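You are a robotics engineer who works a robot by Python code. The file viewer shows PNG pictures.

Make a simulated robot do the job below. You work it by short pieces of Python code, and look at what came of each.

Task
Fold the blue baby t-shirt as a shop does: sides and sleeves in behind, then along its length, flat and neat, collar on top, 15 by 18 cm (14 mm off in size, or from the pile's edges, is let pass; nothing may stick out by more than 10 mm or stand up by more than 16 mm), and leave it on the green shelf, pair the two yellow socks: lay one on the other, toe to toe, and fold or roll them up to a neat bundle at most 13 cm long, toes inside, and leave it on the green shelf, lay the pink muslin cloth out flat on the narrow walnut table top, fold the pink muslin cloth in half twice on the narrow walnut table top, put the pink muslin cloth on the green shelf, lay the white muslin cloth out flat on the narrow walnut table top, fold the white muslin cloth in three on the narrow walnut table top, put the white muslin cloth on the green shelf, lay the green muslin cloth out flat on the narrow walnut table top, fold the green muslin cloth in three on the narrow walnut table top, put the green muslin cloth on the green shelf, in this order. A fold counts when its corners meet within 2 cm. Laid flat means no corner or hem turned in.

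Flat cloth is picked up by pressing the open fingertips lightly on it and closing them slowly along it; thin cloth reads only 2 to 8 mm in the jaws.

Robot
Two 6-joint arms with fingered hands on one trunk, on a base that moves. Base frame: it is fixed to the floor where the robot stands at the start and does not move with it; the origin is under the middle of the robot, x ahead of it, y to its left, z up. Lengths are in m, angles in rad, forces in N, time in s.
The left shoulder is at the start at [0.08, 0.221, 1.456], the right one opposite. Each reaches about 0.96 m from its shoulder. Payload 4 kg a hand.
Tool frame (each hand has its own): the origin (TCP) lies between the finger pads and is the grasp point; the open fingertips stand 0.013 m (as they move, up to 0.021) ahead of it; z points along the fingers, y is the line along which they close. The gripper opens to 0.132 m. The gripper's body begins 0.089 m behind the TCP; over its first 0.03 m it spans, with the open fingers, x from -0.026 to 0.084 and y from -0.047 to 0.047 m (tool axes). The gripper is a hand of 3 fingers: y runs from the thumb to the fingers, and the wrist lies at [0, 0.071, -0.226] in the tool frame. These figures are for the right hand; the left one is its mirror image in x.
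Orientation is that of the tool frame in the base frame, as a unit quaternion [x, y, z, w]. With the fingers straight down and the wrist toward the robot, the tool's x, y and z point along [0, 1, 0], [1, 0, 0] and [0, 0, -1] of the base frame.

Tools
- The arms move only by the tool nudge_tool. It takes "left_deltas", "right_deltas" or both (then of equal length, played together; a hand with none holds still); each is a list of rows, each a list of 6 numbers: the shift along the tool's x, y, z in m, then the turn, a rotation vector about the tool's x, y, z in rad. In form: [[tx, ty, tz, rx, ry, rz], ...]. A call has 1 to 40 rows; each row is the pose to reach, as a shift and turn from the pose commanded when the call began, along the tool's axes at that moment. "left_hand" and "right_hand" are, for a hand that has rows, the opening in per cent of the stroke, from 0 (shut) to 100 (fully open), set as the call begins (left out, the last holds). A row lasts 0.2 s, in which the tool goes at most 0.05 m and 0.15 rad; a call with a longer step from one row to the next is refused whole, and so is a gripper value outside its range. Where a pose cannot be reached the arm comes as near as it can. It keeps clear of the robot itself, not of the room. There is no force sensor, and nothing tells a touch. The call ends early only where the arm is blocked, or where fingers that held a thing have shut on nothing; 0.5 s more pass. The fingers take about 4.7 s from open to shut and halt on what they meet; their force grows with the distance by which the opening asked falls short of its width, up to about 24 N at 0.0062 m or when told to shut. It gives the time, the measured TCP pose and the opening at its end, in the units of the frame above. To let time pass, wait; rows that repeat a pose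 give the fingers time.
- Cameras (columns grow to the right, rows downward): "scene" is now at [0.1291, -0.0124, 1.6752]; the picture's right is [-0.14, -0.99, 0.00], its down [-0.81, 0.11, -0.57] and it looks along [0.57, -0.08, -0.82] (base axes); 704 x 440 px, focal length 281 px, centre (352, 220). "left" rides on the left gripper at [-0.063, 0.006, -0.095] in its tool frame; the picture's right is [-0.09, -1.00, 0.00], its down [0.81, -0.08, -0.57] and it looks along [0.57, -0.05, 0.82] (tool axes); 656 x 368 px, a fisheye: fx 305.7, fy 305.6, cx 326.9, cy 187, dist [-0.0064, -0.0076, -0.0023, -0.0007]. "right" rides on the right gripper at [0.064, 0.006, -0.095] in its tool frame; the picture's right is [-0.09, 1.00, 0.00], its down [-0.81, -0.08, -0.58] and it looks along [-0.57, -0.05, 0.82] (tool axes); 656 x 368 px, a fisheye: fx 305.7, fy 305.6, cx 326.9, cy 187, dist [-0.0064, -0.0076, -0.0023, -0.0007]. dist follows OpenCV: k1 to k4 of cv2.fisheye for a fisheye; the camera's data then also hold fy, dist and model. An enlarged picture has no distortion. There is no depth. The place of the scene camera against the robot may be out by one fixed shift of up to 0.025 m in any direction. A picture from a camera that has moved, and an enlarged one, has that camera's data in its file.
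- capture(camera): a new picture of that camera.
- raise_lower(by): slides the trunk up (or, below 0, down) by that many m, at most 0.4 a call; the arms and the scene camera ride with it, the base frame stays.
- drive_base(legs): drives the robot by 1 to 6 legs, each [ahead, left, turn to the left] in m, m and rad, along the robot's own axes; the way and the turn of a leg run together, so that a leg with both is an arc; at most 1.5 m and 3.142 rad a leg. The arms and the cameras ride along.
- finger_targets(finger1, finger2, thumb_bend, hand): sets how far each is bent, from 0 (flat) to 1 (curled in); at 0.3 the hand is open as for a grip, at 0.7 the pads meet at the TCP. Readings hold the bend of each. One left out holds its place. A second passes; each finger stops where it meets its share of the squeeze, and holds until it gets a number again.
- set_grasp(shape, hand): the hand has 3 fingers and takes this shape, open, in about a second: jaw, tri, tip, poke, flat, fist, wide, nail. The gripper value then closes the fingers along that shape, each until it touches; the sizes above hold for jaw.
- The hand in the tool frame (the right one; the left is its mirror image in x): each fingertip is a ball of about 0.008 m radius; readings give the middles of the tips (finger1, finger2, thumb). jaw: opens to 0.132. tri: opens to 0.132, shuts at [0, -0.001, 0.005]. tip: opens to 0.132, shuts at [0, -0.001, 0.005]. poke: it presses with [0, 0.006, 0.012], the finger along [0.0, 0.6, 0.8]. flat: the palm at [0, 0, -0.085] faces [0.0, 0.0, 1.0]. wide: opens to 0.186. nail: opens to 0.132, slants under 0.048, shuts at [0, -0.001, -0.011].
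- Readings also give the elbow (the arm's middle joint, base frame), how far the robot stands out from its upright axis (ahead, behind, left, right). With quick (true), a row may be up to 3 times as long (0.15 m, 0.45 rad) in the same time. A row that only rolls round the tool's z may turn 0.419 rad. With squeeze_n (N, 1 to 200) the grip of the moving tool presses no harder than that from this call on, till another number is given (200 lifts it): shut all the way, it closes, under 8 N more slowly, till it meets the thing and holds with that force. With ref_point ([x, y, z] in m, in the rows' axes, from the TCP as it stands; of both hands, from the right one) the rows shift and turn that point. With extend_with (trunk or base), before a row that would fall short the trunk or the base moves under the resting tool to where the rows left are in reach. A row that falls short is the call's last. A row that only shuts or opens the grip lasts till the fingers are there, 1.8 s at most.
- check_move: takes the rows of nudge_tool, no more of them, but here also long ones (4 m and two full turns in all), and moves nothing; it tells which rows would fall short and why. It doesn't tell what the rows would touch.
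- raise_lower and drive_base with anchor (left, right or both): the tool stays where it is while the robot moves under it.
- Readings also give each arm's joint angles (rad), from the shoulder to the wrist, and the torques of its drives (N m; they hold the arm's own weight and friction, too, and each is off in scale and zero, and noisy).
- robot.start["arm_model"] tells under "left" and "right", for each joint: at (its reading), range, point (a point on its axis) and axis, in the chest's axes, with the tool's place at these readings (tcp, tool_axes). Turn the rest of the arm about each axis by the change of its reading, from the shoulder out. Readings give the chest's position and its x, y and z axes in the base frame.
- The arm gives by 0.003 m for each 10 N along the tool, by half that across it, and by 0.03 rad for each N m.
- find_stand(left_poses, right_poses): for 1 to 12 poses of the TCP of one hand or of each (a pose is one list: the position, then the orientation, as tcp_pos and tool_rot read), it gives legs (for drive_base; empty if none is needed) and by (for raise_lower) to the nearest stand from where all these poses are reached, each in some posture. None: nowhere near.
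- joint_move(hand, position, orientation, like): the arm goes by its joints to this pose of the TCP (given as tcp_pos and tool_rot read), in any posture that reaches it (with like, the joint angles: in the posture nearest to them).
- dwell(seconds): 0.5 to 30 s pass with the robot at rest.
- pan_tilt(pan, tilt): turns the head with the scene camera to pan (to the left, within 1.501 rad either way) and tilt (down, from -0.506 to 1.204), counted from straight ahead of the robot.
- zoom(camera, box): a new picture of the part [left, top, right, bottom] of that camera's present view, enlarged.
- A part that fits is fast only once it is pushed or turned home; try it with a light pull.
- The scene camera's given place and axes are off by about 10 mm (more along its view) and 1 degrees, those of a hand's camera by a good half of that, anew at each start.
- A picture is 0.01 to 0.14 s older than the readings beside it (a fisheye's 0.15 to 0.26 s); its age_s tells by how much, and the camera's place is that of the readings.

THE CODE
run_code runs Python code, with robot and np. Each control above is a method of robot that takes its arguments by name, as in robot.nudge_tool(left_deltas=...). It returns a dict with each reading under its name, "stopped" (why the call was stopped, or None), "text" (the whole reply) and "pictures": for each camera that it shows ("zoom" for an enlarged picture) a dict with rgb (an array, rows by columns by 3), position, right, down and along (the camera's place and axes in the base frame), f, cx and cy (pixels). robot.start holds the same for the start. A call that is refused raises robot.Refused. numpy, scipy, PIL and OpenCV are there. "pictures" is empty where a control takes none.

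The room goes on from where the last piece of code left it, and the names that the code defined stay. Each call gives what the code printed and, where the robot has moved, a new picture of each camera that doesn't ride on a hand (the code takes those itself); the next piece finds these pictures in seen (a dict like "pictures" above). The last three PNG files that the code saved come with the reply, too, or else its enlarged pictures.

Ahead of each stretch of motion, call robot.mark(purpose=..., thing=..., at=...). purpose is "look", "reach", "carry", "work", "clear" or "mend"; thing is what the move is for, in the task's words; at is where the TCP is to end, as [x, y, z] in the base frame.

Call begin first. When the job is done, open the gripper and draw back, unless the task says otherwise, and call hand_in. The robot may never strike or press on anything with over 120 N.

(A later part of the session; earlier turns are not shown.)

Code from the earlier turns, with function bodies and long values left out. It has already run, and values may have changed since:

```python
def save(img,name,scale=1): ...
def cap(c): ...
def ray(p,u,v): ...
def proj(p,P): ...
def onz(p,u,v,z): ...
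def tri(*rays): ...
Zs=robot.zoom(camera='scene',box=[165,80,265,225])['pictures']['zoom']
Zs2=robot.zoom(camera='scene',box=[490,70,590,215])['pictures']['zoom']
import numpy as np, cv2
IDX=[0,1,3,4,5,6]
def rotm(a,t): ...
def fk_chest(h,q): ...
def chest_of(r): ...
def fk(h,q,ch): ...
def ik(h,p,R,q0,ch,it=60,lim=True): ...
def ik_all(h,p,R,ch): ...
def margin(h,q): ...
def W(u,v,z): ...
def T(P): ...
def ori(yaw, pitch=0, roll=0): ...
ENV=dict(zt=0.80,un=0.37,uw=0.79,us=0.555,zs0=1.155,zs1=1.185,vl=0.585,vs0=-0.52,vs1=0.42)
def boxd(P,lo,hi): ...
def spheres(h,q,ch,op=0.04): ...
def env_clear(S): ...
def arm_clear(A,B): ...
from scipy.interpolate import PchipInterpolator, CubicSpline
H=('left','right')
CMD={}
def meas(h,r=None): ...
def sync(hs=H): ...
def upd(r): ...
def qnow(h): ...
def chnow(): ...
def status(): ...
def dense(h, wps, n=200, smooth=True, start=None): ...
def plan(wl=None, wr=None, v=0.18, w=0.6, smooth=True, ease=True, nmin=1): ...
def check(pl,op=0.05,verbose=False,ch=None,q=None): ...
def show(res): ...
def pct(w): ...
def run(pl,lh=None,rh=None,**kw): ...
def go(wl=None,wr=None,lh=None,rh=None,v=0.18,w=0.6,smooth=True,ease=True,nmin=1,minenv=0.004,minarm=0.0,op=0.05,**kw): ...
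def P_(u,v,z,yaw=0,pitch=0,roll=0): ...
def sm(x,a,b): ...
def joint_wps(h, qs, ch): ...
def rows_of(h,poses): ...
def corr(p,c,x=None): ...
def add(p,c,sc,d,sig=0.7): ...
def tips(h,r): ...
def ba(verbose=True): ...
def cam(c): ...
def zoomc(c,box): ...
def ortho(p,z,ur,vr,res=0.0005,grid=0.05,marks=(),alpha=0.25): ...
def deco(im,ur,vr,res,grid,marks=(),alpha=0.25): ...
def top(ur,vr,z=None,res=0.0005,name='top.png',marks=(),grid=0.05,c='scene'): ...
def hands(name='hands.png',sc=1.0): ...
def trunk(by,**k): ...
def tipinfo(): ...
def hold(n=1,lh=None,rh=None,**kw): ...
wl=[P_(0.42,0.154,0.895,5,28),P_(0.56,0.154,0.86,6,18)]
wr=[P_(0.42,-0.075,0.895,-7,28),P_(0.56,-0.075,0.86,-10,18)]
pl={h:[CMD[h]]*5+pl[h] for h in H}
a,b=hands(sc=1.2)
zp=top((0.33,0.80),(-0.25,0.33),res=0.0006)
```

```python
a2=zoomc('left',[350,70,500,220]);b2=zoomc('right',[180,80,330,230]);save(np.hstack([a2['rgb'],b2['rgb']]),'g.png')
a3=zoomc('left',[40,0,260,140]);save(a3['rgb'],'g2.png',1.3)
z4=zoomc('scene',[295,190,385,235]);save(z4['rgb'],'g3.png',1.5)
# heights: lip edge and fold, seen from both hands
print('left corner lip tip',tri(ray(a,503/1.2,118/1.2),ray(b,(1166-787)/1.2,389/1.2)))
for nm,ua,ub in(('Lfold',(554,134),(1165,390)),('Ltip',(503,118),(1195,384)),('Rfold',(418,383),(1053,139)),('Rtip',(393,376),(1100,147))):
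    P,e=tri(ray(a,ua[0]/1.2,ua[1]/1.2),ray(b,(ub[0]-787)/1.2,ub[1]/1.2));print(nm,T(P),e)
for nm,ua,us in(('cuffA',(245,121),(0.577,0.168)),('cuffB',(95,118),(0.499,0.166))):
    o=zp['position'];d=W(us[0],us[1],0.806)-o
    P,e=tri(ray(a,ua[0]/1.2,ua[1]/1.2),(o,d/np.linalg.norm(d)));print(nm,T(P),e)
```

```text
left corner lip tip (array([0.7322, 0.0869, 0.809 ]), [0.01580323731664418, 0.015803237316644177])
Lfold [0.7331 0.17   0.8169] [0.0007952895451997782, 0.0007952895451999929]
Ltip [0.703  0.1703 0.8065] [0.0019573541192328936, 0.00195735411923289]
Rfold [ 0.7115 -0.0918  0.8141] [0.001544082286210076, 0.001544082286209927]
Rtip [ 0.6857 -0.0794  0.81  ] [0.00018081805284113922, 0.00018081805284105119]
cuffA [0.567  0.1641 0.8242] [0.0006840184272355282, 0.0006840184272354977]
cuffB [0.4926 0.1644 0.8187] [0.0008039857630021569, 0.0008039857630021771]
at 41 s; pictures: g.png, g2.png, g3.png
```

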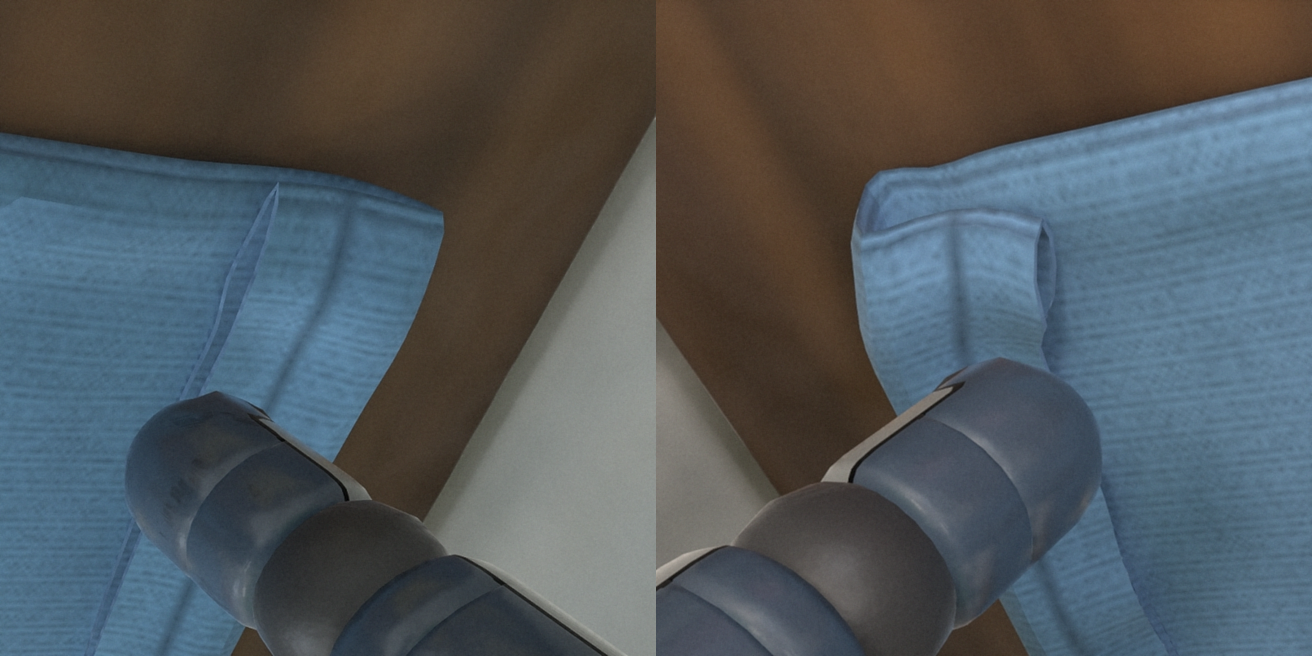

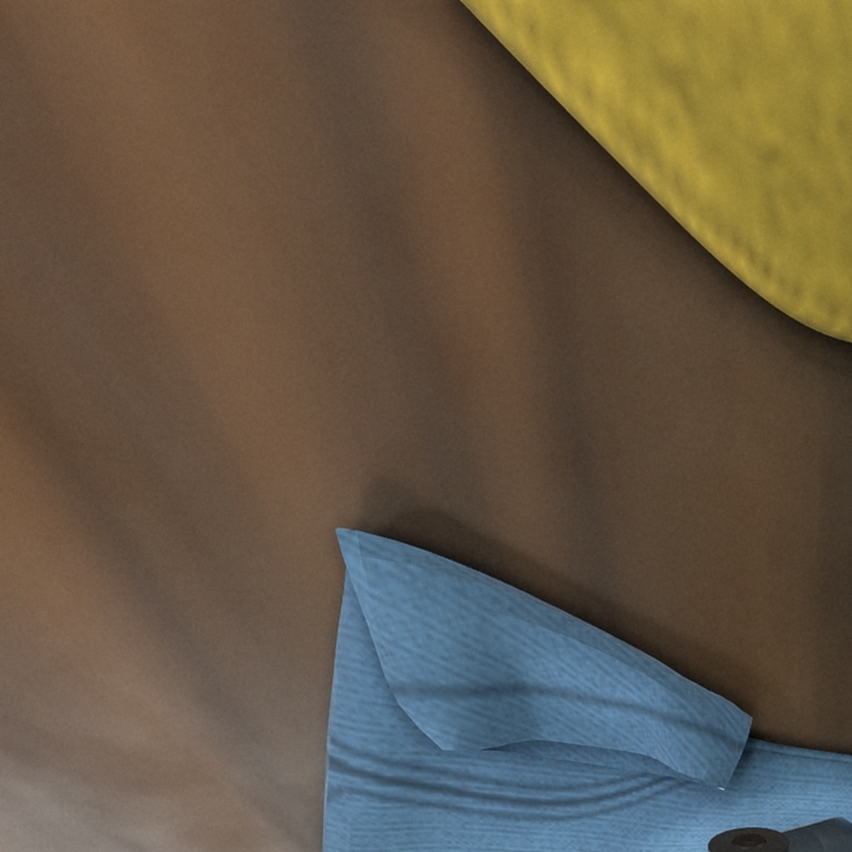

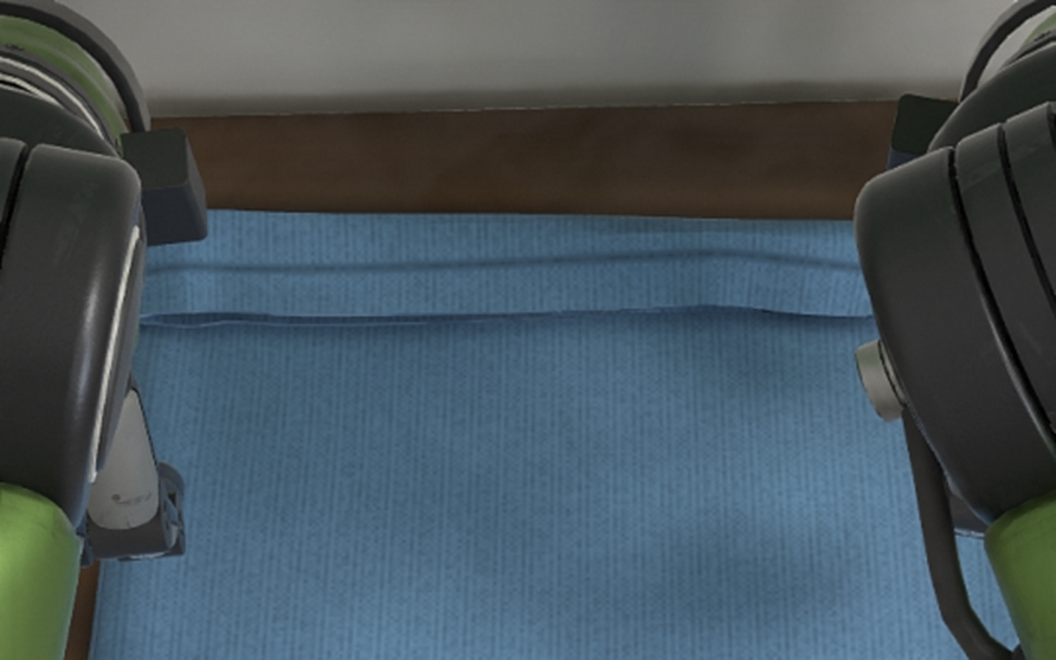

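```python
robot.mark(purpose='work',thing='blue baby t-shirt (slide it toward the table edge)',at=W(0.42,0.127,0.816).tolist())
r=go([P_(0.52,0.13,0.86,5,3),P_(0.495,0.125,0.83,4),P_(0.495,0.125,0.8158,4)],[P_(0.52,-0.05,0.86,-8,3),P_(0.495,-0.045,0.83,-5),P_(0.495,-0.045,0.8163,-5)],lh=0.012,rh=0.012,v=0.1,op=0.012);status()
r=go([P_(0.422,0.125,0.8158,3)],[P_(0.422,-0.045,0.8163,-3)],v=0.06,op=0.012);status();tipinfo()
a,b=hands(sc=1.2)
zp=top((0.30,0.80),(-0.25,0.33),res=0.0006)
```

```text
left uvz [0.4957 0.1251 0.816 ] err mm [0.7 0.1 0.2] rot err 0.009 w 0.0126 q [-0.4   0.02  1.84 -0.25 -1.19 -2.77]
right uvz [ 0.4952 -0.0453  0.8166] err mm [ 0.2 -0.3  0.3] rot err 0.006 w 0.0122 q [-0.38 -0.04  1.9   2.76  1.27  0.59]
clock 43.9 chest z 1.3561 stopped None
left uvz [0.4232 0.125  0.8159] err mm [1.2 0.  0.1] rot err 0.006 w 0.0123 q [-0.46 -0.17  2.03 -0.27 -1.21 -2.73]
right uvz [ 0.4229 -0.0453  0.8162] err mm [ 0.9 -0.3 -0.1] rot err 0.009 w 0.0146 q [-0.5  -0.2   2.06  2.71  1.3   0.66]
clock 46.3 chest z 1.356 stopped None
left tips uvz [[0.4085, 0.1363, 0.8111], [0.4096, 0.1129, 0.8109], [0.4386, 0.1262, 0.8123]] bend [0.67, 0.67, 0.66] tq [0.59, 4.04, -0.33, 7.21, 0.05, -0.16, -0.1]
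right tips uvz [[0.4087, -0.0568, 0.8112], [0.4093, -0.0326, 0.8111], [0.4377, -0.0465, 0.8132]] bend [0.66, 0.67, 0.66] tq [-1.05, 5.28, 0.15, 7.41, -0.08, -0.03, -0.16]
at 46 s; pictures: scene, hands.png, top.png
```

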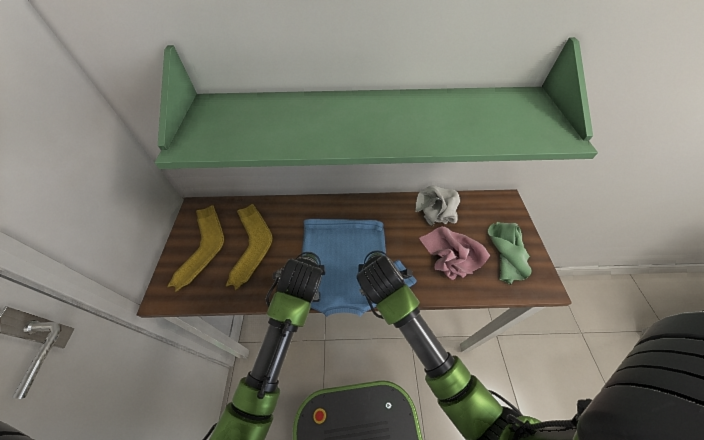

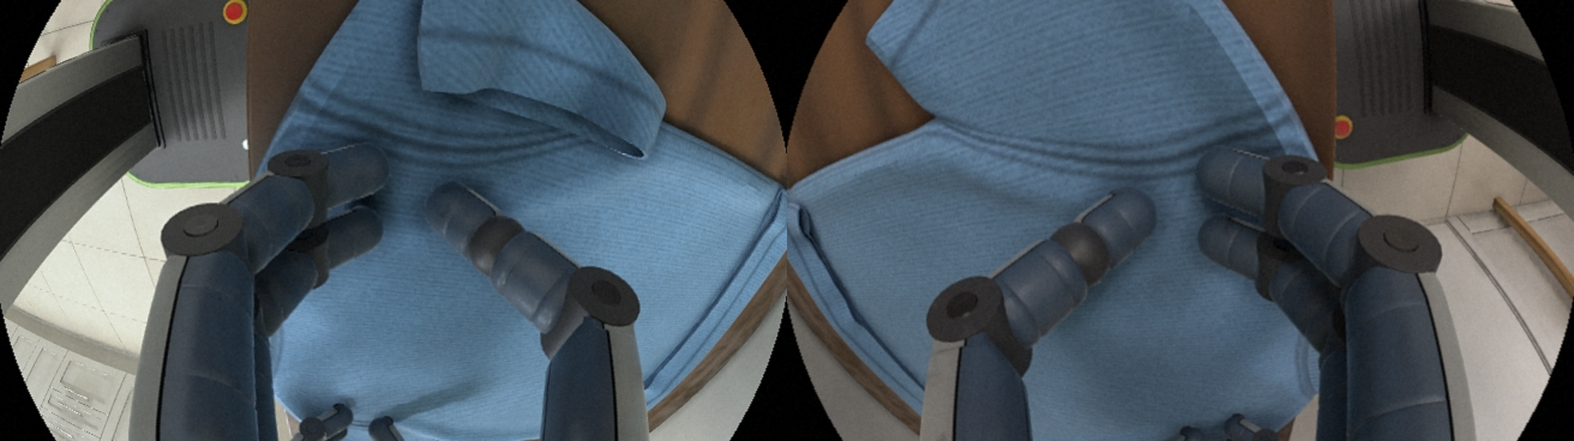

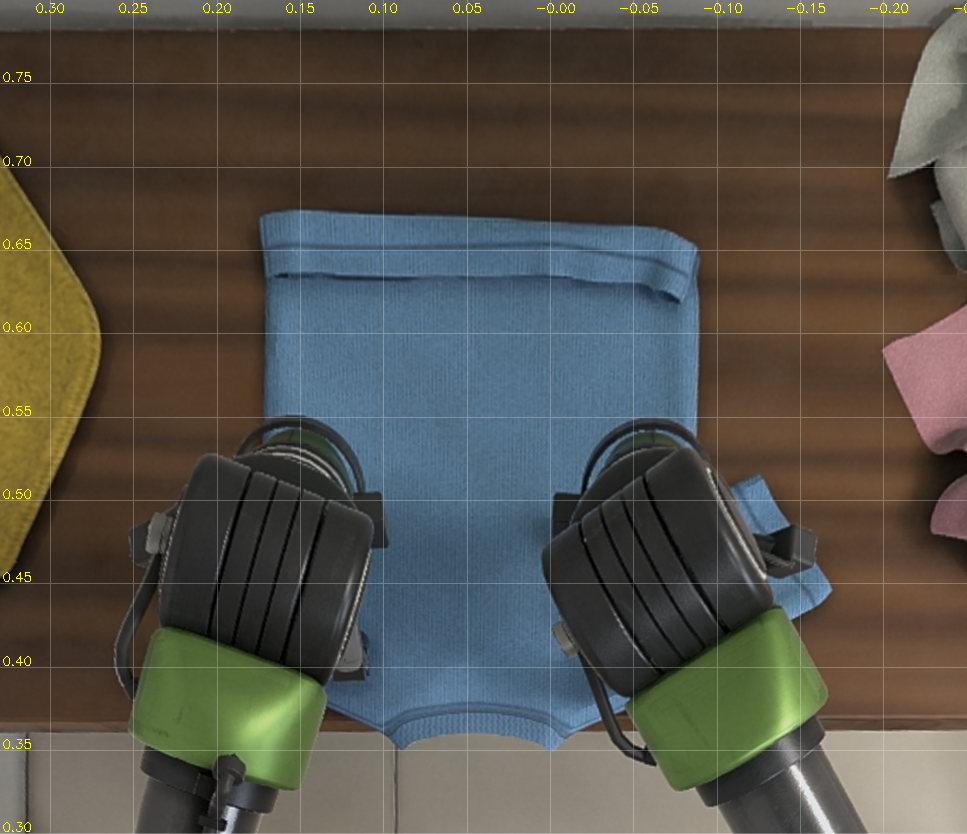

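```python
robot.mark(purpose='mend',thing='blue baby t-shirt (brush the left cuff flat)',at=W(0.47,0.27,0.82).tolist())
r=go([P_(0.43,0.125,0.826,3),P_(0.455,0.135,0.8215,3),P_(0.46,0.20,0.8200,3),P_(0.468,0.262,0.8195,6),P_(0.47,0.27,0.85,6)],None,lh=0.03,v=0.07,op=0.03);status()
a,b=hands(sc=1.2)
zp=top((0.30,0.80),(-0.25,0.33),res=0.0006)
```

```text
{'ik': 0.0427, 'mar': (0.0, 'left', 9, [-0.16, -0.1, 1.97, -0.08, -1.18, -3.0]), 'env': (0.041, 'fing', 'table', 'left', 0), 'arm': (0.037, 'wrist', 'wrist', 0), 'jump': 0.05, 'N': 17} {'left': [-0.01, -0.05, 2.01, -0.0, -1.27, -3.0], 'right': [-0.5, -0.2, 2.06, 2.71, 1.3, 0.66]}
Traceback (most recent call last):
  File "code25", line 3, in <module>
    r=go([P_(0.43,0.125,0.826,3),P_(0.455,0.135,0.8215,3),P_(0.46,0.20,0.8200,3),P_(0.468,0.262,0.8195,6),P_(0.47,0.27,0.85,6)],None,lh=0.03,v=0.07,op=0.03);status()
RuntimeError: plan check failed
at 46 s; pictures: none, as the robot has not moved
```

```python
r=go([P_(0.43,0.125,0.826,4),P_(0.455,0.135,0.8215,6),P_(0.46,0.20,0.8200,15),P_(0.468,0.262,0.8195,23),P_(0.47,0.27,0.85,24)],None,lh=0.03,v=0.07,op=0.03);status()
a,b=hands(sc=1.2)
zp=top((0.30,0.80),(-0.25,0.33),res=0.0006)
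```

```text
left uvz [0.4702 0.2702 0.849 ] err mm [ 0.2  0.2 -1. ] rot err 0.008 w 0.029 q [-0.07 -0.05  2.01 -0.24 -1.31 -2.79]
right uvz [ 0.4224 -0.0452  0.8161] err mm [ 0.4 -0.2 -0.2] rot err 0.009 w 0.0066 q [-0.5  -0.21  2.06  2.71  1.3   0.66]
clock 50.2 chest z 1.356 stopped None
at 50 s; pictures: scene, hands.png, top.png
```

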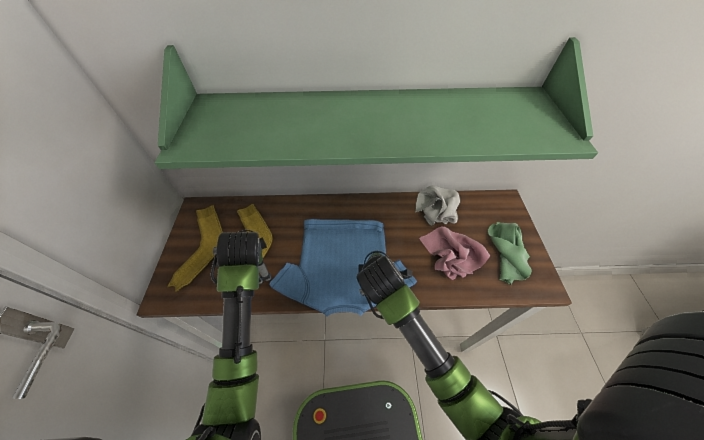

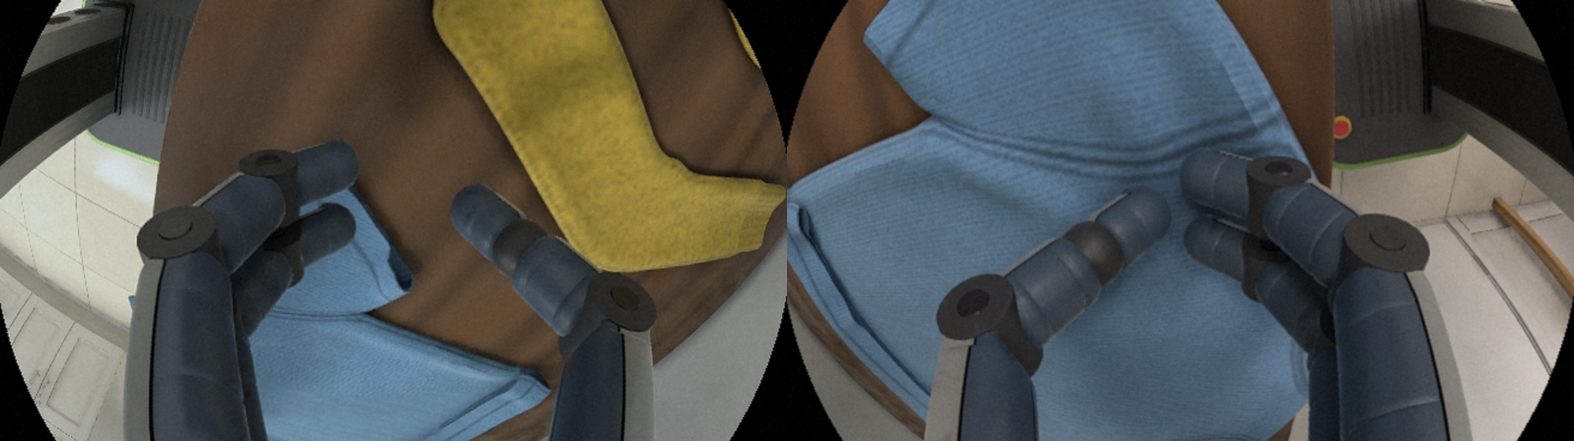

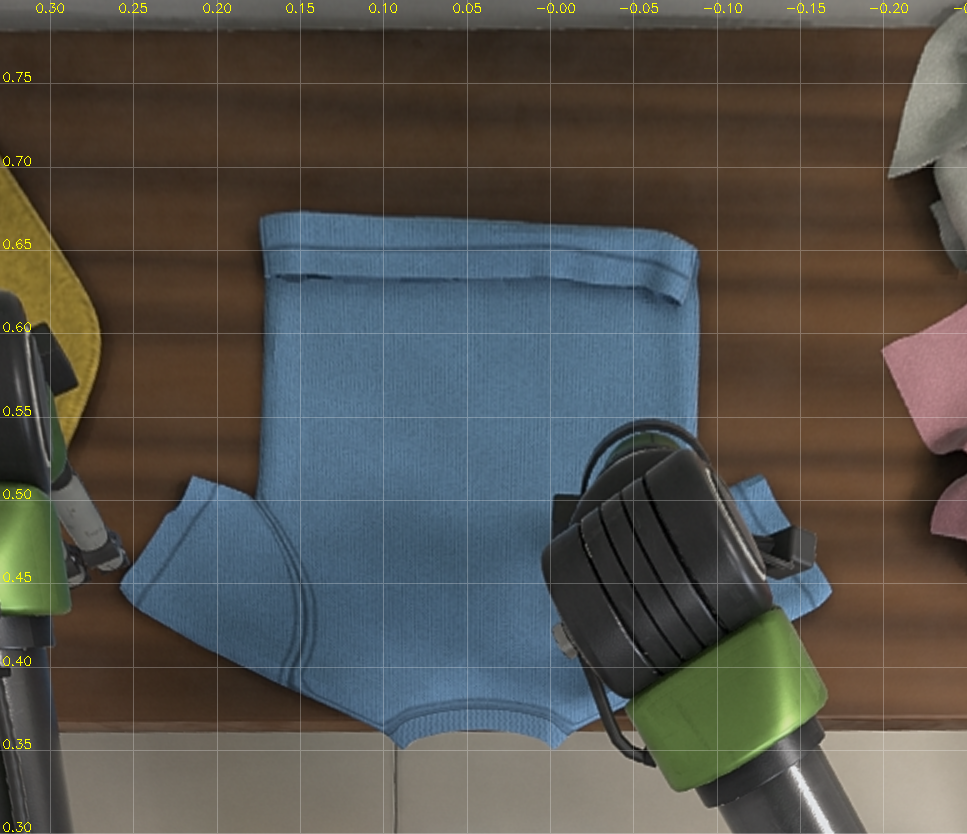

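```python
def pose_fingers_at(uvz,w,yaw,dz_thumb):
    # middle between the two finger balls at uvz; the thumb ball dz_thumb higher
    pitch=np.degrees(np.arcsin((dz_thumb-0.001)/(w+0.017)))
    R=ori(yaw,pitch);return (W(*uvz)-R@np.array([0,w/2+0.008,0.005]),R)
robot.mark(purpose='mend',thing='blue baby t-shirt (roll the hem out flat)',at=W(0.65,0.135,0.818).tolist())
fl=(0.586,0.130,0.8108);fr=(0.580,-0.042,0.8113)
pL=pose_fingers_at(fl,0.014,6,0.0035);pR=pose_fingers_at(fr,0.014,-10,0.0035)
up=lambda P,d:(P[0]+[0,0,d],P[1])
r=go([P_(0.50,0.22,0.86,16,3),up(pL,0.02),pL],[P_(0.44,-0.045,0.84,-4,3),up(pR,0.02),pR],lh=0.014,rh=0.014,v=0.12,op=0.014);status();tipinfo()
ws=np.minimum(0.014+0.0056*np.arange(1,20),0.118)
pl={'left':[pose_fingers_at(fl,w,6,0.0035) for w in ws],'right':[pose_fingers_at(fr,w,-10,0.0035) for w in ws]};show(check(pl,0.118))
r=run(pl,0.118,0.118);status();tipinfo()
a,b=hands(sc=1.2)
zp=top((0.30,0.80),(-0.25,0.33),res=0.0006)
```

```text
left uvz [0.6013 0.131  0.8172] err mm [ 0.9 -0.6  0.2] rot err 0.004 w 0.0138 q [-0.34  0.24  1.55 -0.26 -1.05 -2.76]
right uvz [ 0.5952 -0.0452  0.818 ] err mm [ 0.9 -0.6  0.5] rot err 0.003 w 0.0138 q [-0.3   0.16  1.65  2.71  1.16  0.63]
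clock 53.0 chest z 1.3561 stopped None
left tips uvz [[0.5856, 0.141, 0.8114], [0.5885, 0.1172, 0.8119], [0.6171, 0.1329, 0.8147]] bend [0.66, 0.66, 0.66] tq [0.26, 12.59, -0.15, 7.89, -0.25, 0.64, -0.03]
right tips uvz [[0.5783, -0.0541, 0.8114], [0.5829, -0.0309, 0.8122], [0.6116, -0.048, 0.8158]] bend [0.66, 0.66, 0.66] tq [-1.2, 12.77, -0.01, 8.35, -0.5, -0.51, -0.09]
{'ik': 0, 'mar': (0.09, 'right', 14, [-0.25, 0.3, 1.48, 2.77, 1.15, 0.58]), 'env': (0.029, 'fing', 'wall', 'left', 18), 'arm': (0.031, 'wrist', 'wrist', 0), 'jump': 0.03, 'N': 19} {'left': [-0.3, 0.42, 1.29, -0.22, -1.03, -2.8], 'right': [-0.24, 0.33, 1.44, 2.78, 1.14, 0.57]}
left uvz [0.6529 0.1362 0.8165] err mm [ 0.3 -0.8 -0.5] rot err 0.004 w 0.1178 q [-0.3   0.42  1.31 -0.23 -1.03 -2.8 ]
right uvz [ 0.646  -0.0545  0.8169] err mm [ 0.1 -0.9 -0.6] rot err 0.001 w 0.1165 q [-0.24  0.32  1.46  2.78  1.15  0.56]
clock 57.2 chest z 1.356 stopped None
left tips uvz [[0.5851, 0.1407, 0.8107], [0.5886, 0.1173, 0.8111], [0.7208, 0.1433, 0.8136]] bend [0.34, 0.35, 0.34] tq [1.09, 17.2, -0.17, 8.57, -0.21, 0.69, -0.05]
right tips uvz [[0.5786, -0.0553, 0.8112], [0.582, -0.0313, 0.8108], [0.713, -0.0665, 0.8137]] bend [0.35, 0.34, 0.35] tq [-0.53, 17.56, -0.17, 8.32, -0.45, -0.54, -0.12]
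at 57 s; pictures: scene, hands.png, top.png
```

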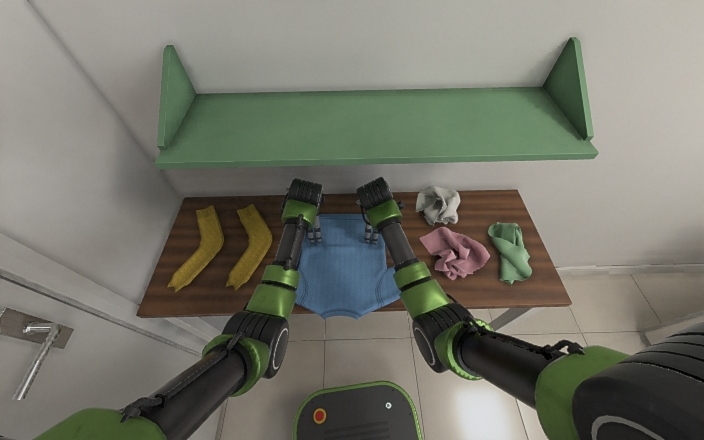

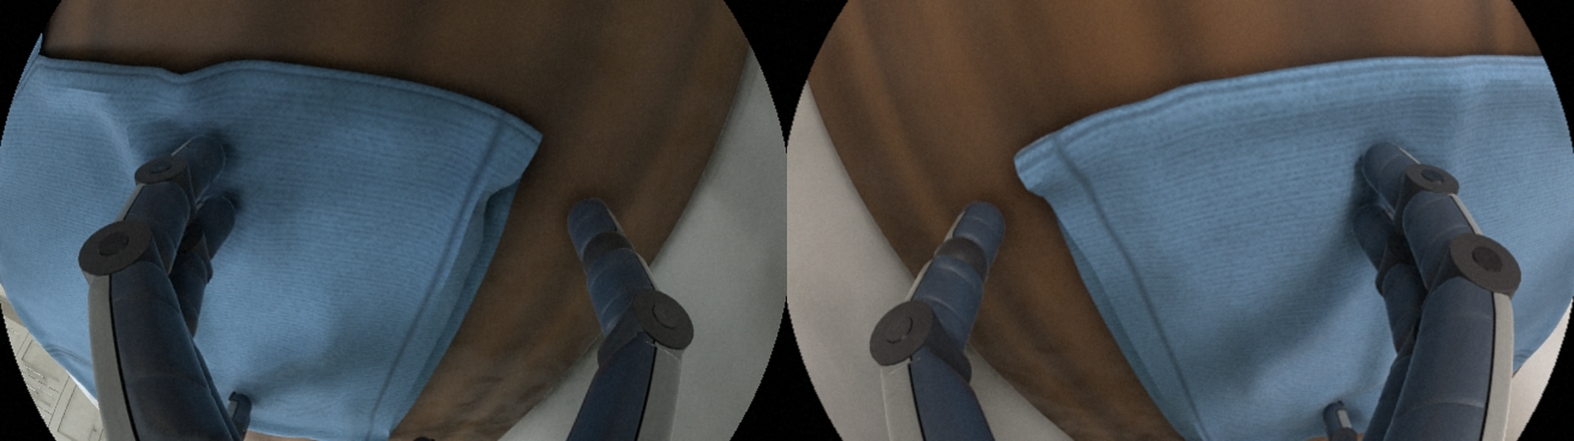

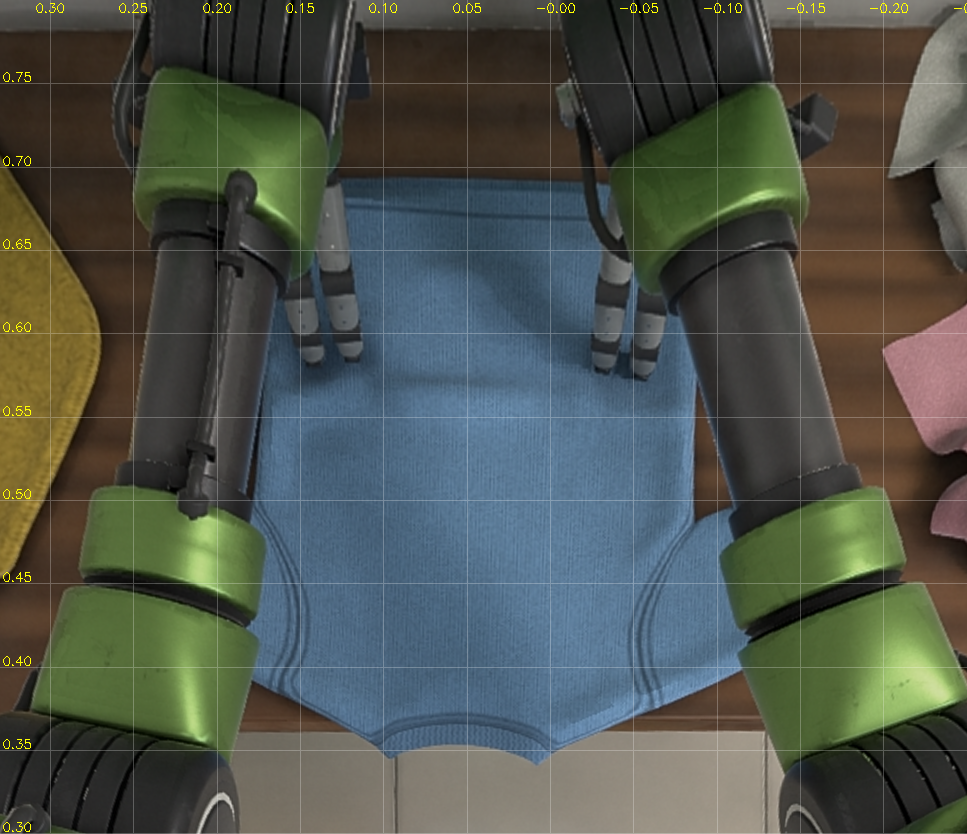

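```python
lib7=r'''
def ik_pos(h,p,q0,ch):
    q=np.array(q0,float)
    for k in range(40):
        pp,RR,pts,axs=fk(h,q,ch);e=p-pp
        if np.linalg.norm(e)<1e-6:break
        J=np.array([np.cross(axs[i],pp-pts[i]) for i in(0,1,3)]).T
        dq=J.T@np.linalg.solve(J@J.T+1e-6*np.eye(3),e);m=np.abs(dq).max()
        q[[0,1,3]]+=dq*min(1,0.2/m)
    return q
def switch_wps(h,pose,seed,via=(),n=24,ch=None,a=0.0,b=1.0):
    # wrist joints run straight from the present posture to the one at pose; the TCP follows a curve through via
    ch=ch or chnow();q0,e0=ik(h,*CMD[h],qnow(h),ch);q1,e=ik(h,*pose,seed,ch);assert e<1e-3,(h,e,q1)
    P=np.array([CMD[h][0]]+[np.array(v) for v in via]+[pose[0]]);f=PchipInterpolator(np.linspace(0,1,len(P)),P)
    out=[];q=q0.copy();qs=[]
    for t in np.linspace(0,1,n+1)[1:]:
        s=np.clip((t-a)/(b-a),0,1);q[4:]=q0[4:]+(q1[4:]-q0[4:])*s;q=ik_pos(h,f(t),q,ch)
        p,R,_,_=fk(h,q,ch);out.append((p,R));qs.append(q.copy())
    return out,qs
def pose_check(pl_,pr_,sl,sr,ch=None,op=0.04):
    ch=ch or chnow();ql,el=ik('left',*pl_,sl,ch);qr,er=ik('right',*pr_,sr,ch)
    A=spheres('left',ql,ch,op);B=spheres('right',qr,ch,op)
    print(np.round(ql[IDX],2),round(el,4),np.round(qr[IDX],2),round(er,4),env_clear(A),env_clear(B),arm_clear(A,B))
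SEED={'outU':[-0.3,0.2,0,1.6,-0.3,-1.1,-2.7],'outF':[-0.3,0.2,0,1.6,2.7,1.1,0.6],'inU':[-0.3,0.2,0,1.6,0.6,-1.3,1.9],'inF':[-0.3,0.2,0,1.6,-2.45,1.3,-1.3]}
'''
open('lib7.py','w').write(lib7);exec(lib7)
ch=chnow()
for dz in(0,-0.04):
  c2=(ch[0]+[0,0,dz],ch[1]);print('dz',dz)
  for yl,yr in((-90,90),(-80,80)):
    pose_check(P_(0.672,0.165,0.817,yl),P_(0.462,0.238,0.817,yr),SEED['inF'],SEED['inU'],c2)
    pose_check(P_(0.672,0.09,0.825,yl),P_(0.462,0.02,0.825,yr),SEED['inF'],SEED['inU'],c2)
    pose_check(P_(0.462,-0.146,0.817,yl),P_(0.672,-0.073,0.817,yr),SEED['inF'],SEED['inU'],c2)
    pose_check(P_(0.462,0.07,0.825,yl),P_(0.672,0.0,0.825,yr),SEED['inF'],SEED['inU'],c2)
```

```text
dz 0
[-0.1   0.73  0.78 -2.44  1.53 -1.62] 0.0 [-0.7   0.39  1.35  0.49 -1.23  2.34] 0.0 (0.023, 'cam', 'wall') (0.039, 'fing', 'table') (-0.036, 'fore', 'wrist')
[-0.22  0.74  0.78 -2.44  1.46 -1.52] 0.0 [-0.31  0.05  1.83  0.63 -1.55  2.09] 0.0 (0.023, 'cam', 'wall') (0.047, 'fing', 'table') (0.098, 'palm', 'cam')
[-0.75  0.35  1.4  -2.58  1.33 -0.95] 0.0 [-0.01  0.55  1.09  0.69 -1.55  1.71] 0.0 (0.039, 'fing', 'table') (0.023, 'cam', 'wall') (-0.034, 'flange', 'fore')
[-0.32  0.11  1.76 -2.46  1.66 -1.22] 0.0 [-0.13  0.6   1.04  0.68 -1.46  1.8 ] 0.0 (0.047, 'fing', 'table') (0.023, 'cam', 'wall') (0.098, 'cam', 'palm')
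[-0.1   0.67  0.88 -2.45  1.45 -1.46] 0.0 [-0.72  0.37  1.38  0.38 -1.16  2.53] 0.0 (0.025, 'cam', 'wall') (0.039, 'fing', 'table') (-0.038, 'fore', 'wrist')
[-0.22  0.69  0.88 -2.46  1.38 -1.35] 0.0 [-0.33  0.02  1.86  0.56 -1.45  2.24] 0.0 (0.025, 'cam', 'wall') (0.047, 'fing', 'table') (0.097, 'fore', 'palm')
[-0.77  0.32  1.44 -2.67  1.25 -0.77] 0.0 [-0.01  0.51  1.16  0.67 -1.46  1.86] 0.0 (0.039, 'fing', 'table') (0.025, 'cam', 'wall') (-0.039, 'flange', 'fore')
[-0.33  0.08  1.79 -2.51  1.56 -1.08] 0.0 [-0.14  0.56  1.11  0.64 -1.38  1.96] 0.0 (0.047, 'fing', 'table') (0.025, 'cam', 'wall') (0.107, 'palm', 'fore')
dz -0.04
[-0.1   0.71  0.93 -2.44  1.63 -1.54] 0.0 [-0.7   0.4   1.44  0.47 -1.33  2.39] 0.0 (0.023, 'cam', 'wall') (0.039, 'fing', 'table') (-0.051, 'fore', 'flange')
[-0.22  0.72  0.93 -2.45  1.56 -1.44] 0.0 [-0.31  0.07  1.92  0.63 -1.65  2.15] 0.0 (0.023, 'cam', 'wall') (0.047, 'fing', 'table') (0.086, 'fore', 'palm')
[-0.75  0.37  1.5  -2.59  1.43 -0.89] 0.0 [-0.01  0.55  1.2   0.69 -1.64  1.78] 0.0 (0.039, 'fing', 'table') (0.023, 'cam', 'wall') (-0.045, 'flange', 'fore')
[-0.32  0.13  1.85 -2.45  1.75 -1.15] 0.0 [-0.13  0.6   1.15  0.67 -1.55  1.87] 0.0 (0.047, 'fing', 'table') (0.023, 'cam', 'wall') (0.098, 'cam', 'palm')
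[-0.1   0.66  1.01 -2.45  1.55 -1.38] 0.0 [-0.72  0.38  1.48  0.37 -1.26  2.57] 0.0 (0.025, 'cam', 'wall') (0.039, 'fing', 'table') (-0.059, 'fore', 'flange')
[-0.22  0.68  1.01 -2.47  1.48 -1.27] 0.0 [-0.33  0.05  1.95  0.55 -1.55  2.3 ] 0.0 (0.025, 'cam', 'wall') (0.047, 'fing', 'table') (0.081, 'fore', 'palm')
[-0.77  0.34  1.54 -2.68  1.35 -0.72] 0.0 [-0.01  0.52  1.26  0.66 -1.55  1.93] 0.0 (0.039, 'fing', 'table') (0.025, 'cam', 'wall') (-0.049, 'flange', 'fore')
[-0.33  0.1   1.88 -2.5   1.65 -1.01] 0.0 [-0.14  0.56  1.21  0.63 -1.47  2.03] 0.0 (0.047, 'fing', 'table') (0.025, 'cam', 'wall') (0.095, 'palm', 'fore')
at 57 s; pictures: none, as the robot has not moved
```

```python
ch=chnow()
pL=P_(0.66,0.255,0.86,-85,0,-12);pR=P_(0.465,0.225,0.86,72)
cl=T(CMD['left'][0]);cr=T(CMD['right'][0])
wl,ql=switch_wps('left',pL,SEED['inF'],via=[W(0.655,0.15,0.86),W(0.67,0.22,0.90),W(0.68,0.27,0.91),W(0.67,0.27,0.885)],a=0.08,b=0.97)
wr,qr=switch_wps('right',pR,SEED['inU'],via=[W(0.645,-0.055,0.86),W(0.62,-0.02,0.90),W(0.55,0.07,0.91),W(0.49,0.17,0.89)],a=0.08,b=0.97)
for i in range(0,24,2):print(np.round(ql[i][IDX],2),T(wl[i][1][:,2]),np.round(qr[i][IDX],2),T(wr[i][1][:,2]))
pl=plan(wl,wr,v=0.2,w=0.6);res=check(pl,0.08);show(res)
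r=robot.check_move(left_deltas=rows_of('left',pl['left']),right_deltas=rows_of('right',pl['right']));print(r['text'])
```

```text
[-0.29  0.4   1.34 -0.22 -1.03 -2.8 ] [ 0.0484 -0.0055 -0.9988] [-0.24  0.31  1.48  2.78  1.14  0.57] [ 0.0448  0.0095 -0.999 ]
[-0.31  0.29  1.5  -0.32 -0.89 -2.75] [ 0.2476  0.0213 -0.9686] [-0.27  0.2   1.63  2.65  1.02  0.68] [ 0.2383  0.0121 -0.9711]
[-0.33  0.16  1.61 -0.51 -0.63 -2.64] [ 0.4921  0.0656 -0.8681] [-0.31  0.07  1.73  2.42  0.8   0.88] [ 0.4849  0.0154 -0.8744]
[-0.29  0.07  1.65 -0.7  -0.38 -2.53] [ 0.6678  0.0963 -0.7381] [-0.34 -0.03  1.78  2.18  0.58  1.08] [ 0.658   0.0657 -0.7501]
[-0.19  0.03  1.64 -0.89 -0.12 -2.42] [ 0.7828  0.1088 -0.6127] [-0.34 -0.11  1.82  1.95  0.35  1.28] [ 0.7511  0.1647 -0.6394]
[-0.09  0.02  1.61 -1.08  0.14 -2.31] [ 0.8485  0.0807 -0.5231] [-0.33 -0.17  1.84  1.72  0.13  1.48] [ 0.763   0.2921 -0.5767]
[ 0.03  0.05  1.57 -1.27  0.39 -2.2 ] [ 0.8782  0.0224 -0.4777] [-0.34 -0.2   1.88  1.48 -0.09  1.68] [ 0.6995  0.4346 -0.5673]
[ 0.13  0.09  1.54 -1.46  0.65 -2.09] [ 0.8697 -0.0724 -0.4882] [-0.36 -0.19  1.9   1.25 -0.32  1.88] [ 0.5825  0.5344 -0.6125]
[ 0.19  0.15  1.51 -1.64  0.91 -1.98] [ 0.8064 -0.1705 -0.5662] [-0.42 -0.12  1.9   1.02 -0.54  2.08] [ 0.4283  0.5621 -0.7075]
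[ 0.22  0.24  1.45 -1.83  1.16 -1.87] [ 0.6796 -0.2387 -0.6936] [-0.5  -0.02  1.86  0.79 -0.77  2.28] [ 0.2774  0.4909 -0.8259]
[ 0.21  0.38  1.36 -2.02  1.42 -1.76] [ 0.4757 -0.2536 -0.8423] [-0.59  0.12  1.78  0.55 -0.99  2.48] [ 0.1535  0.3213 -0.9344]
[ 0.14  0.62  1.05 -2.21  1.68 -1.65] [ 0.1206 -0.2074 -0.9708] [-0.69  0.3   1.61  0.32 -1.21  2.68] [ 0.0328  0.0595 -0.9977]
{'ik': 0, 'mar': (0.09, 'right', 0, [-0.24, 0.31, 1.48, 2.78, 1.14, 0.57]), 'env': (0.025, 'wrist', 'shelf', 'left', 24), 'arm': (0.027, 'fore', 'flange', 26), 'jump': 0.32, 'N': 27} {'left': [0.12, 0.71, 0.88, -2.24, 1.71, -1.63], 'right': [-0.72, 0.35, 1.53, 0.29, -1.24, 2.71]}
every row is in reach
left fingertips at the last pose, as now bent (base frame): [[0.698, 0.244, 0.841], [0.674, 0.244, 0.841], [0.683, 0.113, 0.87]]
right fingertips at the last pose, as now bent (base frame): [[0.471, 0.107, 0.854], [0.448, 0.116, 0.854], [0.515, 0.234, 0.855]]
at 57 s; pictures: scene
```

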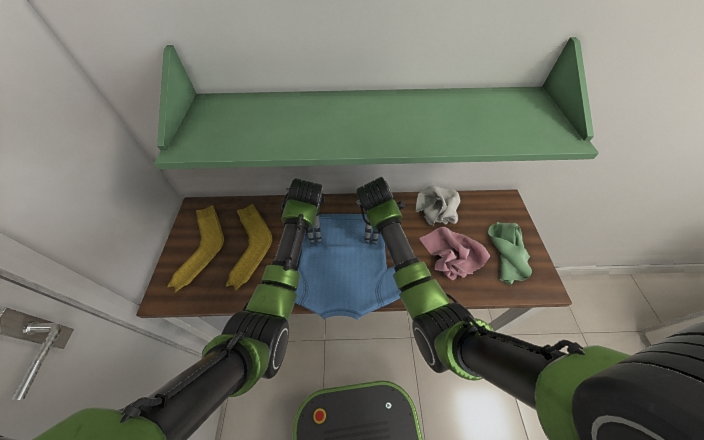

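```python
Za=zoomc('scene',[140,70,240,195]);Zb=zoomc('scene',[515,60,615,185])
print(Za['rgb'].shape,Zb['rgb'].shape)
save(np.hstack([Za['rgb'],Zb['rgb']]),'g.png',1.0)
```

```text
(440, 704, 3) (440, 704, 3)
at 57 s; pictures: g.png
```

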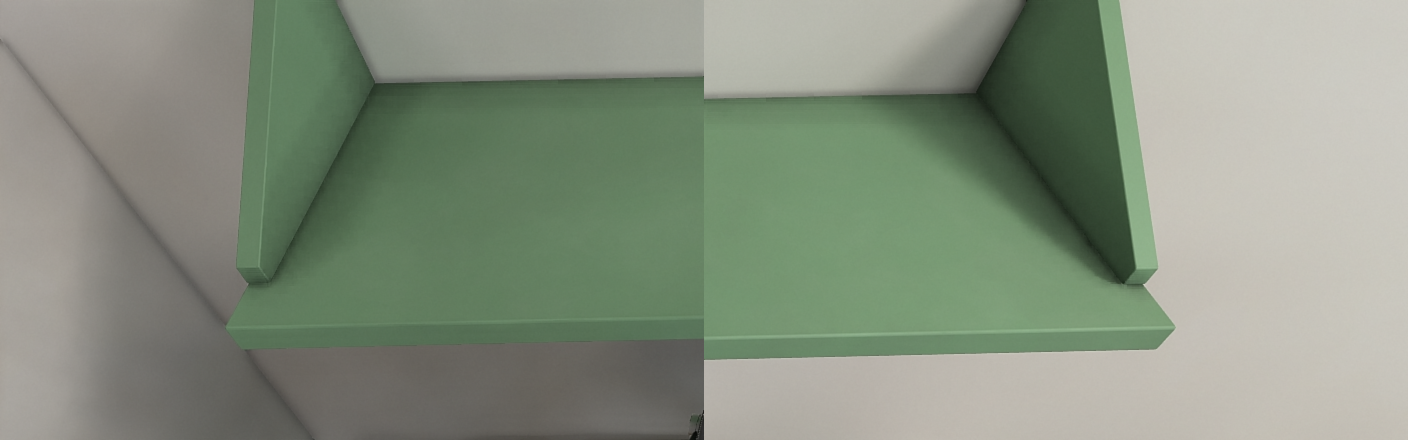

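```python
A=corr(Zs,'scene');B=corr(Zs2,'scene')
for nm,p1,u1,p2,u2 in(('FLtop',A,(490,702),Za,(226,328)),('FLbot',A,(509,727),Za,(243,349)),('BLin',A,(692,287),Za,(375,83)),('brLin',A,(553,625),Za,(272,281)),('FRtop',B,(878,706),Zb,(1176-704,327)),('FRbot',B,(855,732),Zb,(1157-704,349)),('brRin',B,(808,631),Zb,(1125-704,283))):
    P,e=tri(ray(p1,u1[0]/2,u1[1]/2),ray(p2,*u2));print(nm,T(P),e)
```

```text
FLtop [0.5488 0.405  1.1877] [0.00021136595483561493, 0.0002113659548356083]
FLbot [0.5567 0.4122 1.1635] [0.00040299167155170504, 0.00040299167155173176]
BLin [0.7958 0.3947 1.1849] [0.0001203205466086494, 0.00012032054660892215]
brLin [0.587  0.3929 1.1877] [0.0004776710569768631, 0.0004776710569769395]
FRtop [ 0.553  -0.4824  1.1876] [0.000291868816165686, 0.0002918688161655621]
FRbot [ 0.5598 -0.4914  1.1642] [0.0001816489990789995, 0.0001816489990788708]
brRin [ 0.5955 -0.4767  1.184 ] [0.00026305380421793516, 0.00026305380421811166]
at 57 s; pictures: none, as the robot has not moved
```

```python
ENV.update(zt=0.803,us=0.552,zs0=1.16,zs1=1.187,uw=0.79,vs0=-0.49,vs1=0.41)
robot.mark(purpose='reach',thing='blue baby t-shirt (left sleeve and hem corner)',at=W(0.465,0.225,0.86).tolist())
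pl2={h:pl[h] for h in H}
r=run(pl2,0.028,0.028);status()
a,b=hands(sc=1.2)
zp=top((0.30,0.80),(-0.25,0.33),res=0.0006)
```

```text
left uvz [0.6614 0.2545 0.8591] err mm [ 1.4 -0.5 -0.9] rot err 0.007 w 0.0285 q [ 0.12  0.7   0.91 -2.24  1.72 -1.63]
right uvz [0.465  0.2249 0.8587] err mm [-0.  -0.1 -1.3] rot err 0.004 w 0.0275 q [-0.72  0.34  1.55  0.28 -1.25  2.71]
clock 63.8 chest z 1.356 stopped None
at 64 s; pictures: scene, hands.png, top.png
```

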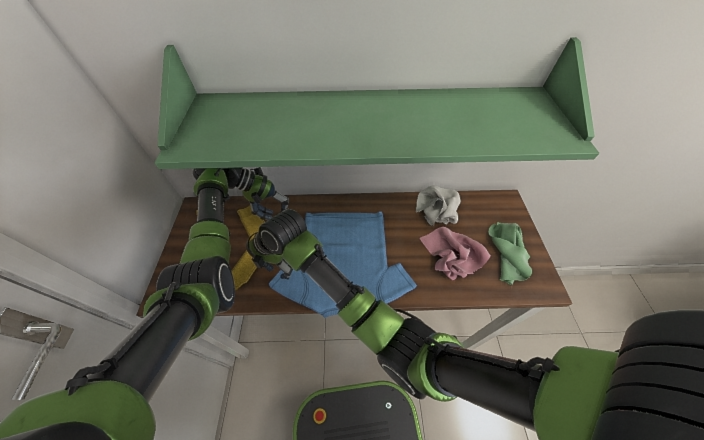

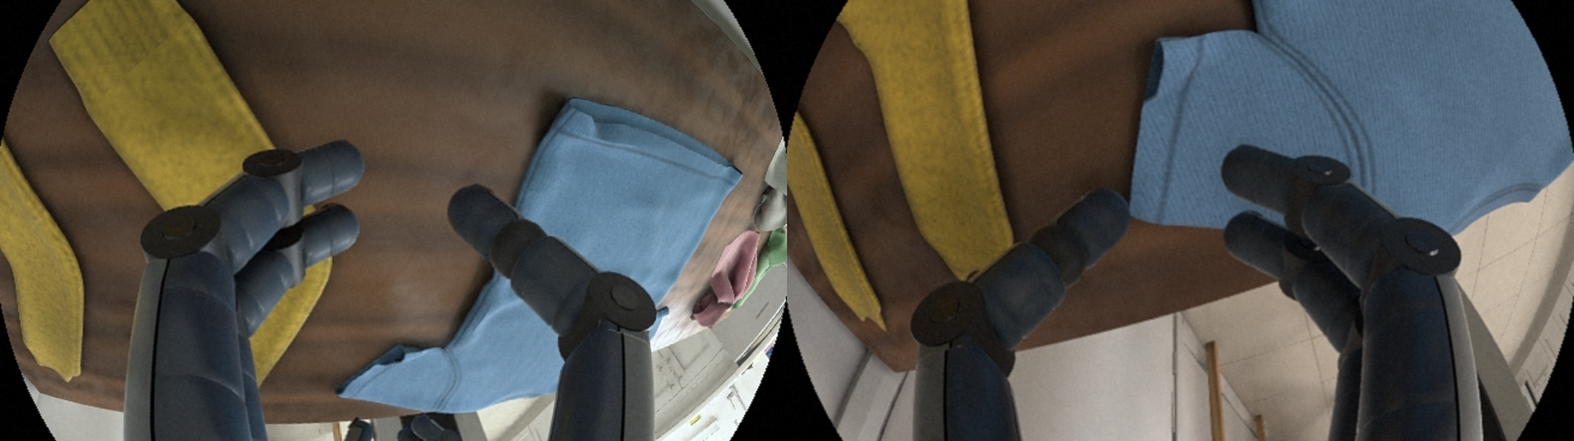

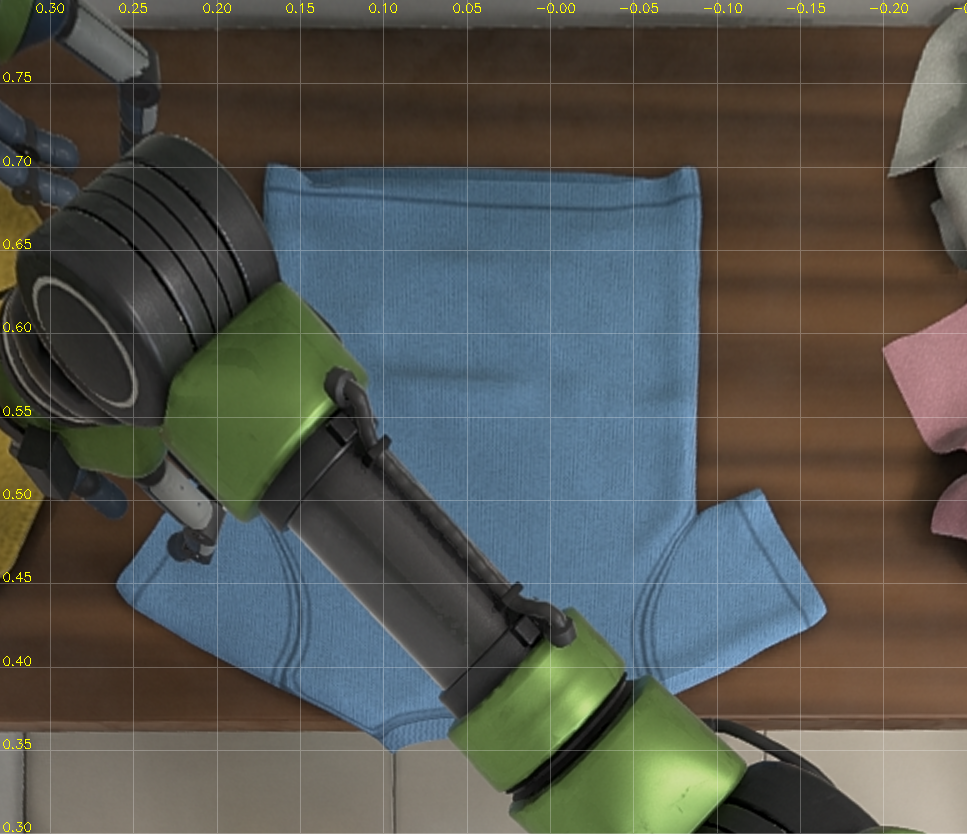

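```python
lib8=r'''
ZC={'left':0.8161,'right':0.8166}
def up(P,d):return (P[0]+np.array([0,0,d]),P[1])
def pinch_poses(h,uv,yaw,still,w,press=0.0016,dz=0.0):
    # uv: where the tip(s) that stay still touch; still: 'fingers','thumb' or 'mid'
    R=ori(yaw);y=R[:,1];c=W(uv[0],uv[1],ZC[h]-press+dz)
    s={'fingers':1,'thumb':-1,'mid':0}[still]
    return (c-s*y*(w/2+0.0085),R),(c-s*y*0.0065,R)
def pinch_close(D,extra=3,**kw):
    pl={};n=0
    for h,(A,B) in D.items():n=max(n,int(np.ceil(np.linalg.norm(B[0]-A[0])/0.0028)))
    n=max(n,6)+extra
    for h,(A,B) in D.items():
        L=np.linalg.norm(B[0]-A[0])+1e-9
        pl[h]=[(A[0]+(B[0]-A[0])*min(1,0.0028*(i+2.2)/L),A[1]) for i in range(n)]
    return run(pl,0 if 'left' in D else None,0 if 'right' in D else None,**kw)
def grips(name='g.png'):
    a=zoomc('left',[240,50,460,220]);b=zoomc('right',[220,50,440,220]);save(np.hstack([a['rgb'],b['rgb']]),name)
'''
open('lib8.py','w').write(lib8);exec(lib8)
A,B=pinch_poses('right',(0.462,0.207),72,'fingers',0.028)
r=go(None,[up(A,0.015),A],v=0.08);status()
r=pinch_close({'right':(A,B)});status();tipinfo()
a,b=hands(sc=1.2);grips()
```

```text
left uvz [0.661  0.2541 0.8592] err mm [ 1.  -0.9 -0.8] rot err 0.007 w 0.0285 q [ 0.12  0.7   0.91 -2.24  1.72 -1.63]
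right uvz [0.4693 0.2275 0.8162] err mm [ 0.4 -0.9  1.2] rot err 0.006 w 0.0282 q [-0.72  0.34  1.42  0.3  -1.13  2.67]
clock 65.2 chest z 1.3561 stopped None
left uvz [0.661  0.2548 0.8594] err mm [ 1.  -0.2 -0.6] rot err 0.007 w 0.0285 q [ 0.12  0.7   0.91 -2.24  1.72 -1.63]
right uvz [0.4648 0.2132 0.8164] err mm [ 0.8 -0.   1.4] rot err 0.003 w 0.0 q [-0.7   0.3   1.48  0.3  -1.15  2.66]
clock 67.4 chest z 1.356 stopped None
left tips uvz [[0.6712, 0.2758, 0.8493], [0.6477, 0.2739, 0.85], [0.6628, 0.2315, 0.8602]] bend [0.62, 0.62, 0.61] tq [0.68, 20.44, -0.22, 8.36, 0.65, 0.07, -0.09]
right tips uvz [[0.4744, 0.205, 0.8109], [0.4521, 0.2137, 0.8112], [0.4666, 0.2191, 0.8122]] bend [0.71, 0.71, 0.7] tq [-1.16, 12.95, 0.03, 6.35, 0.04, 0.15, -0.08]
at 67 s; pictures: scene, hands.png, g.png
```

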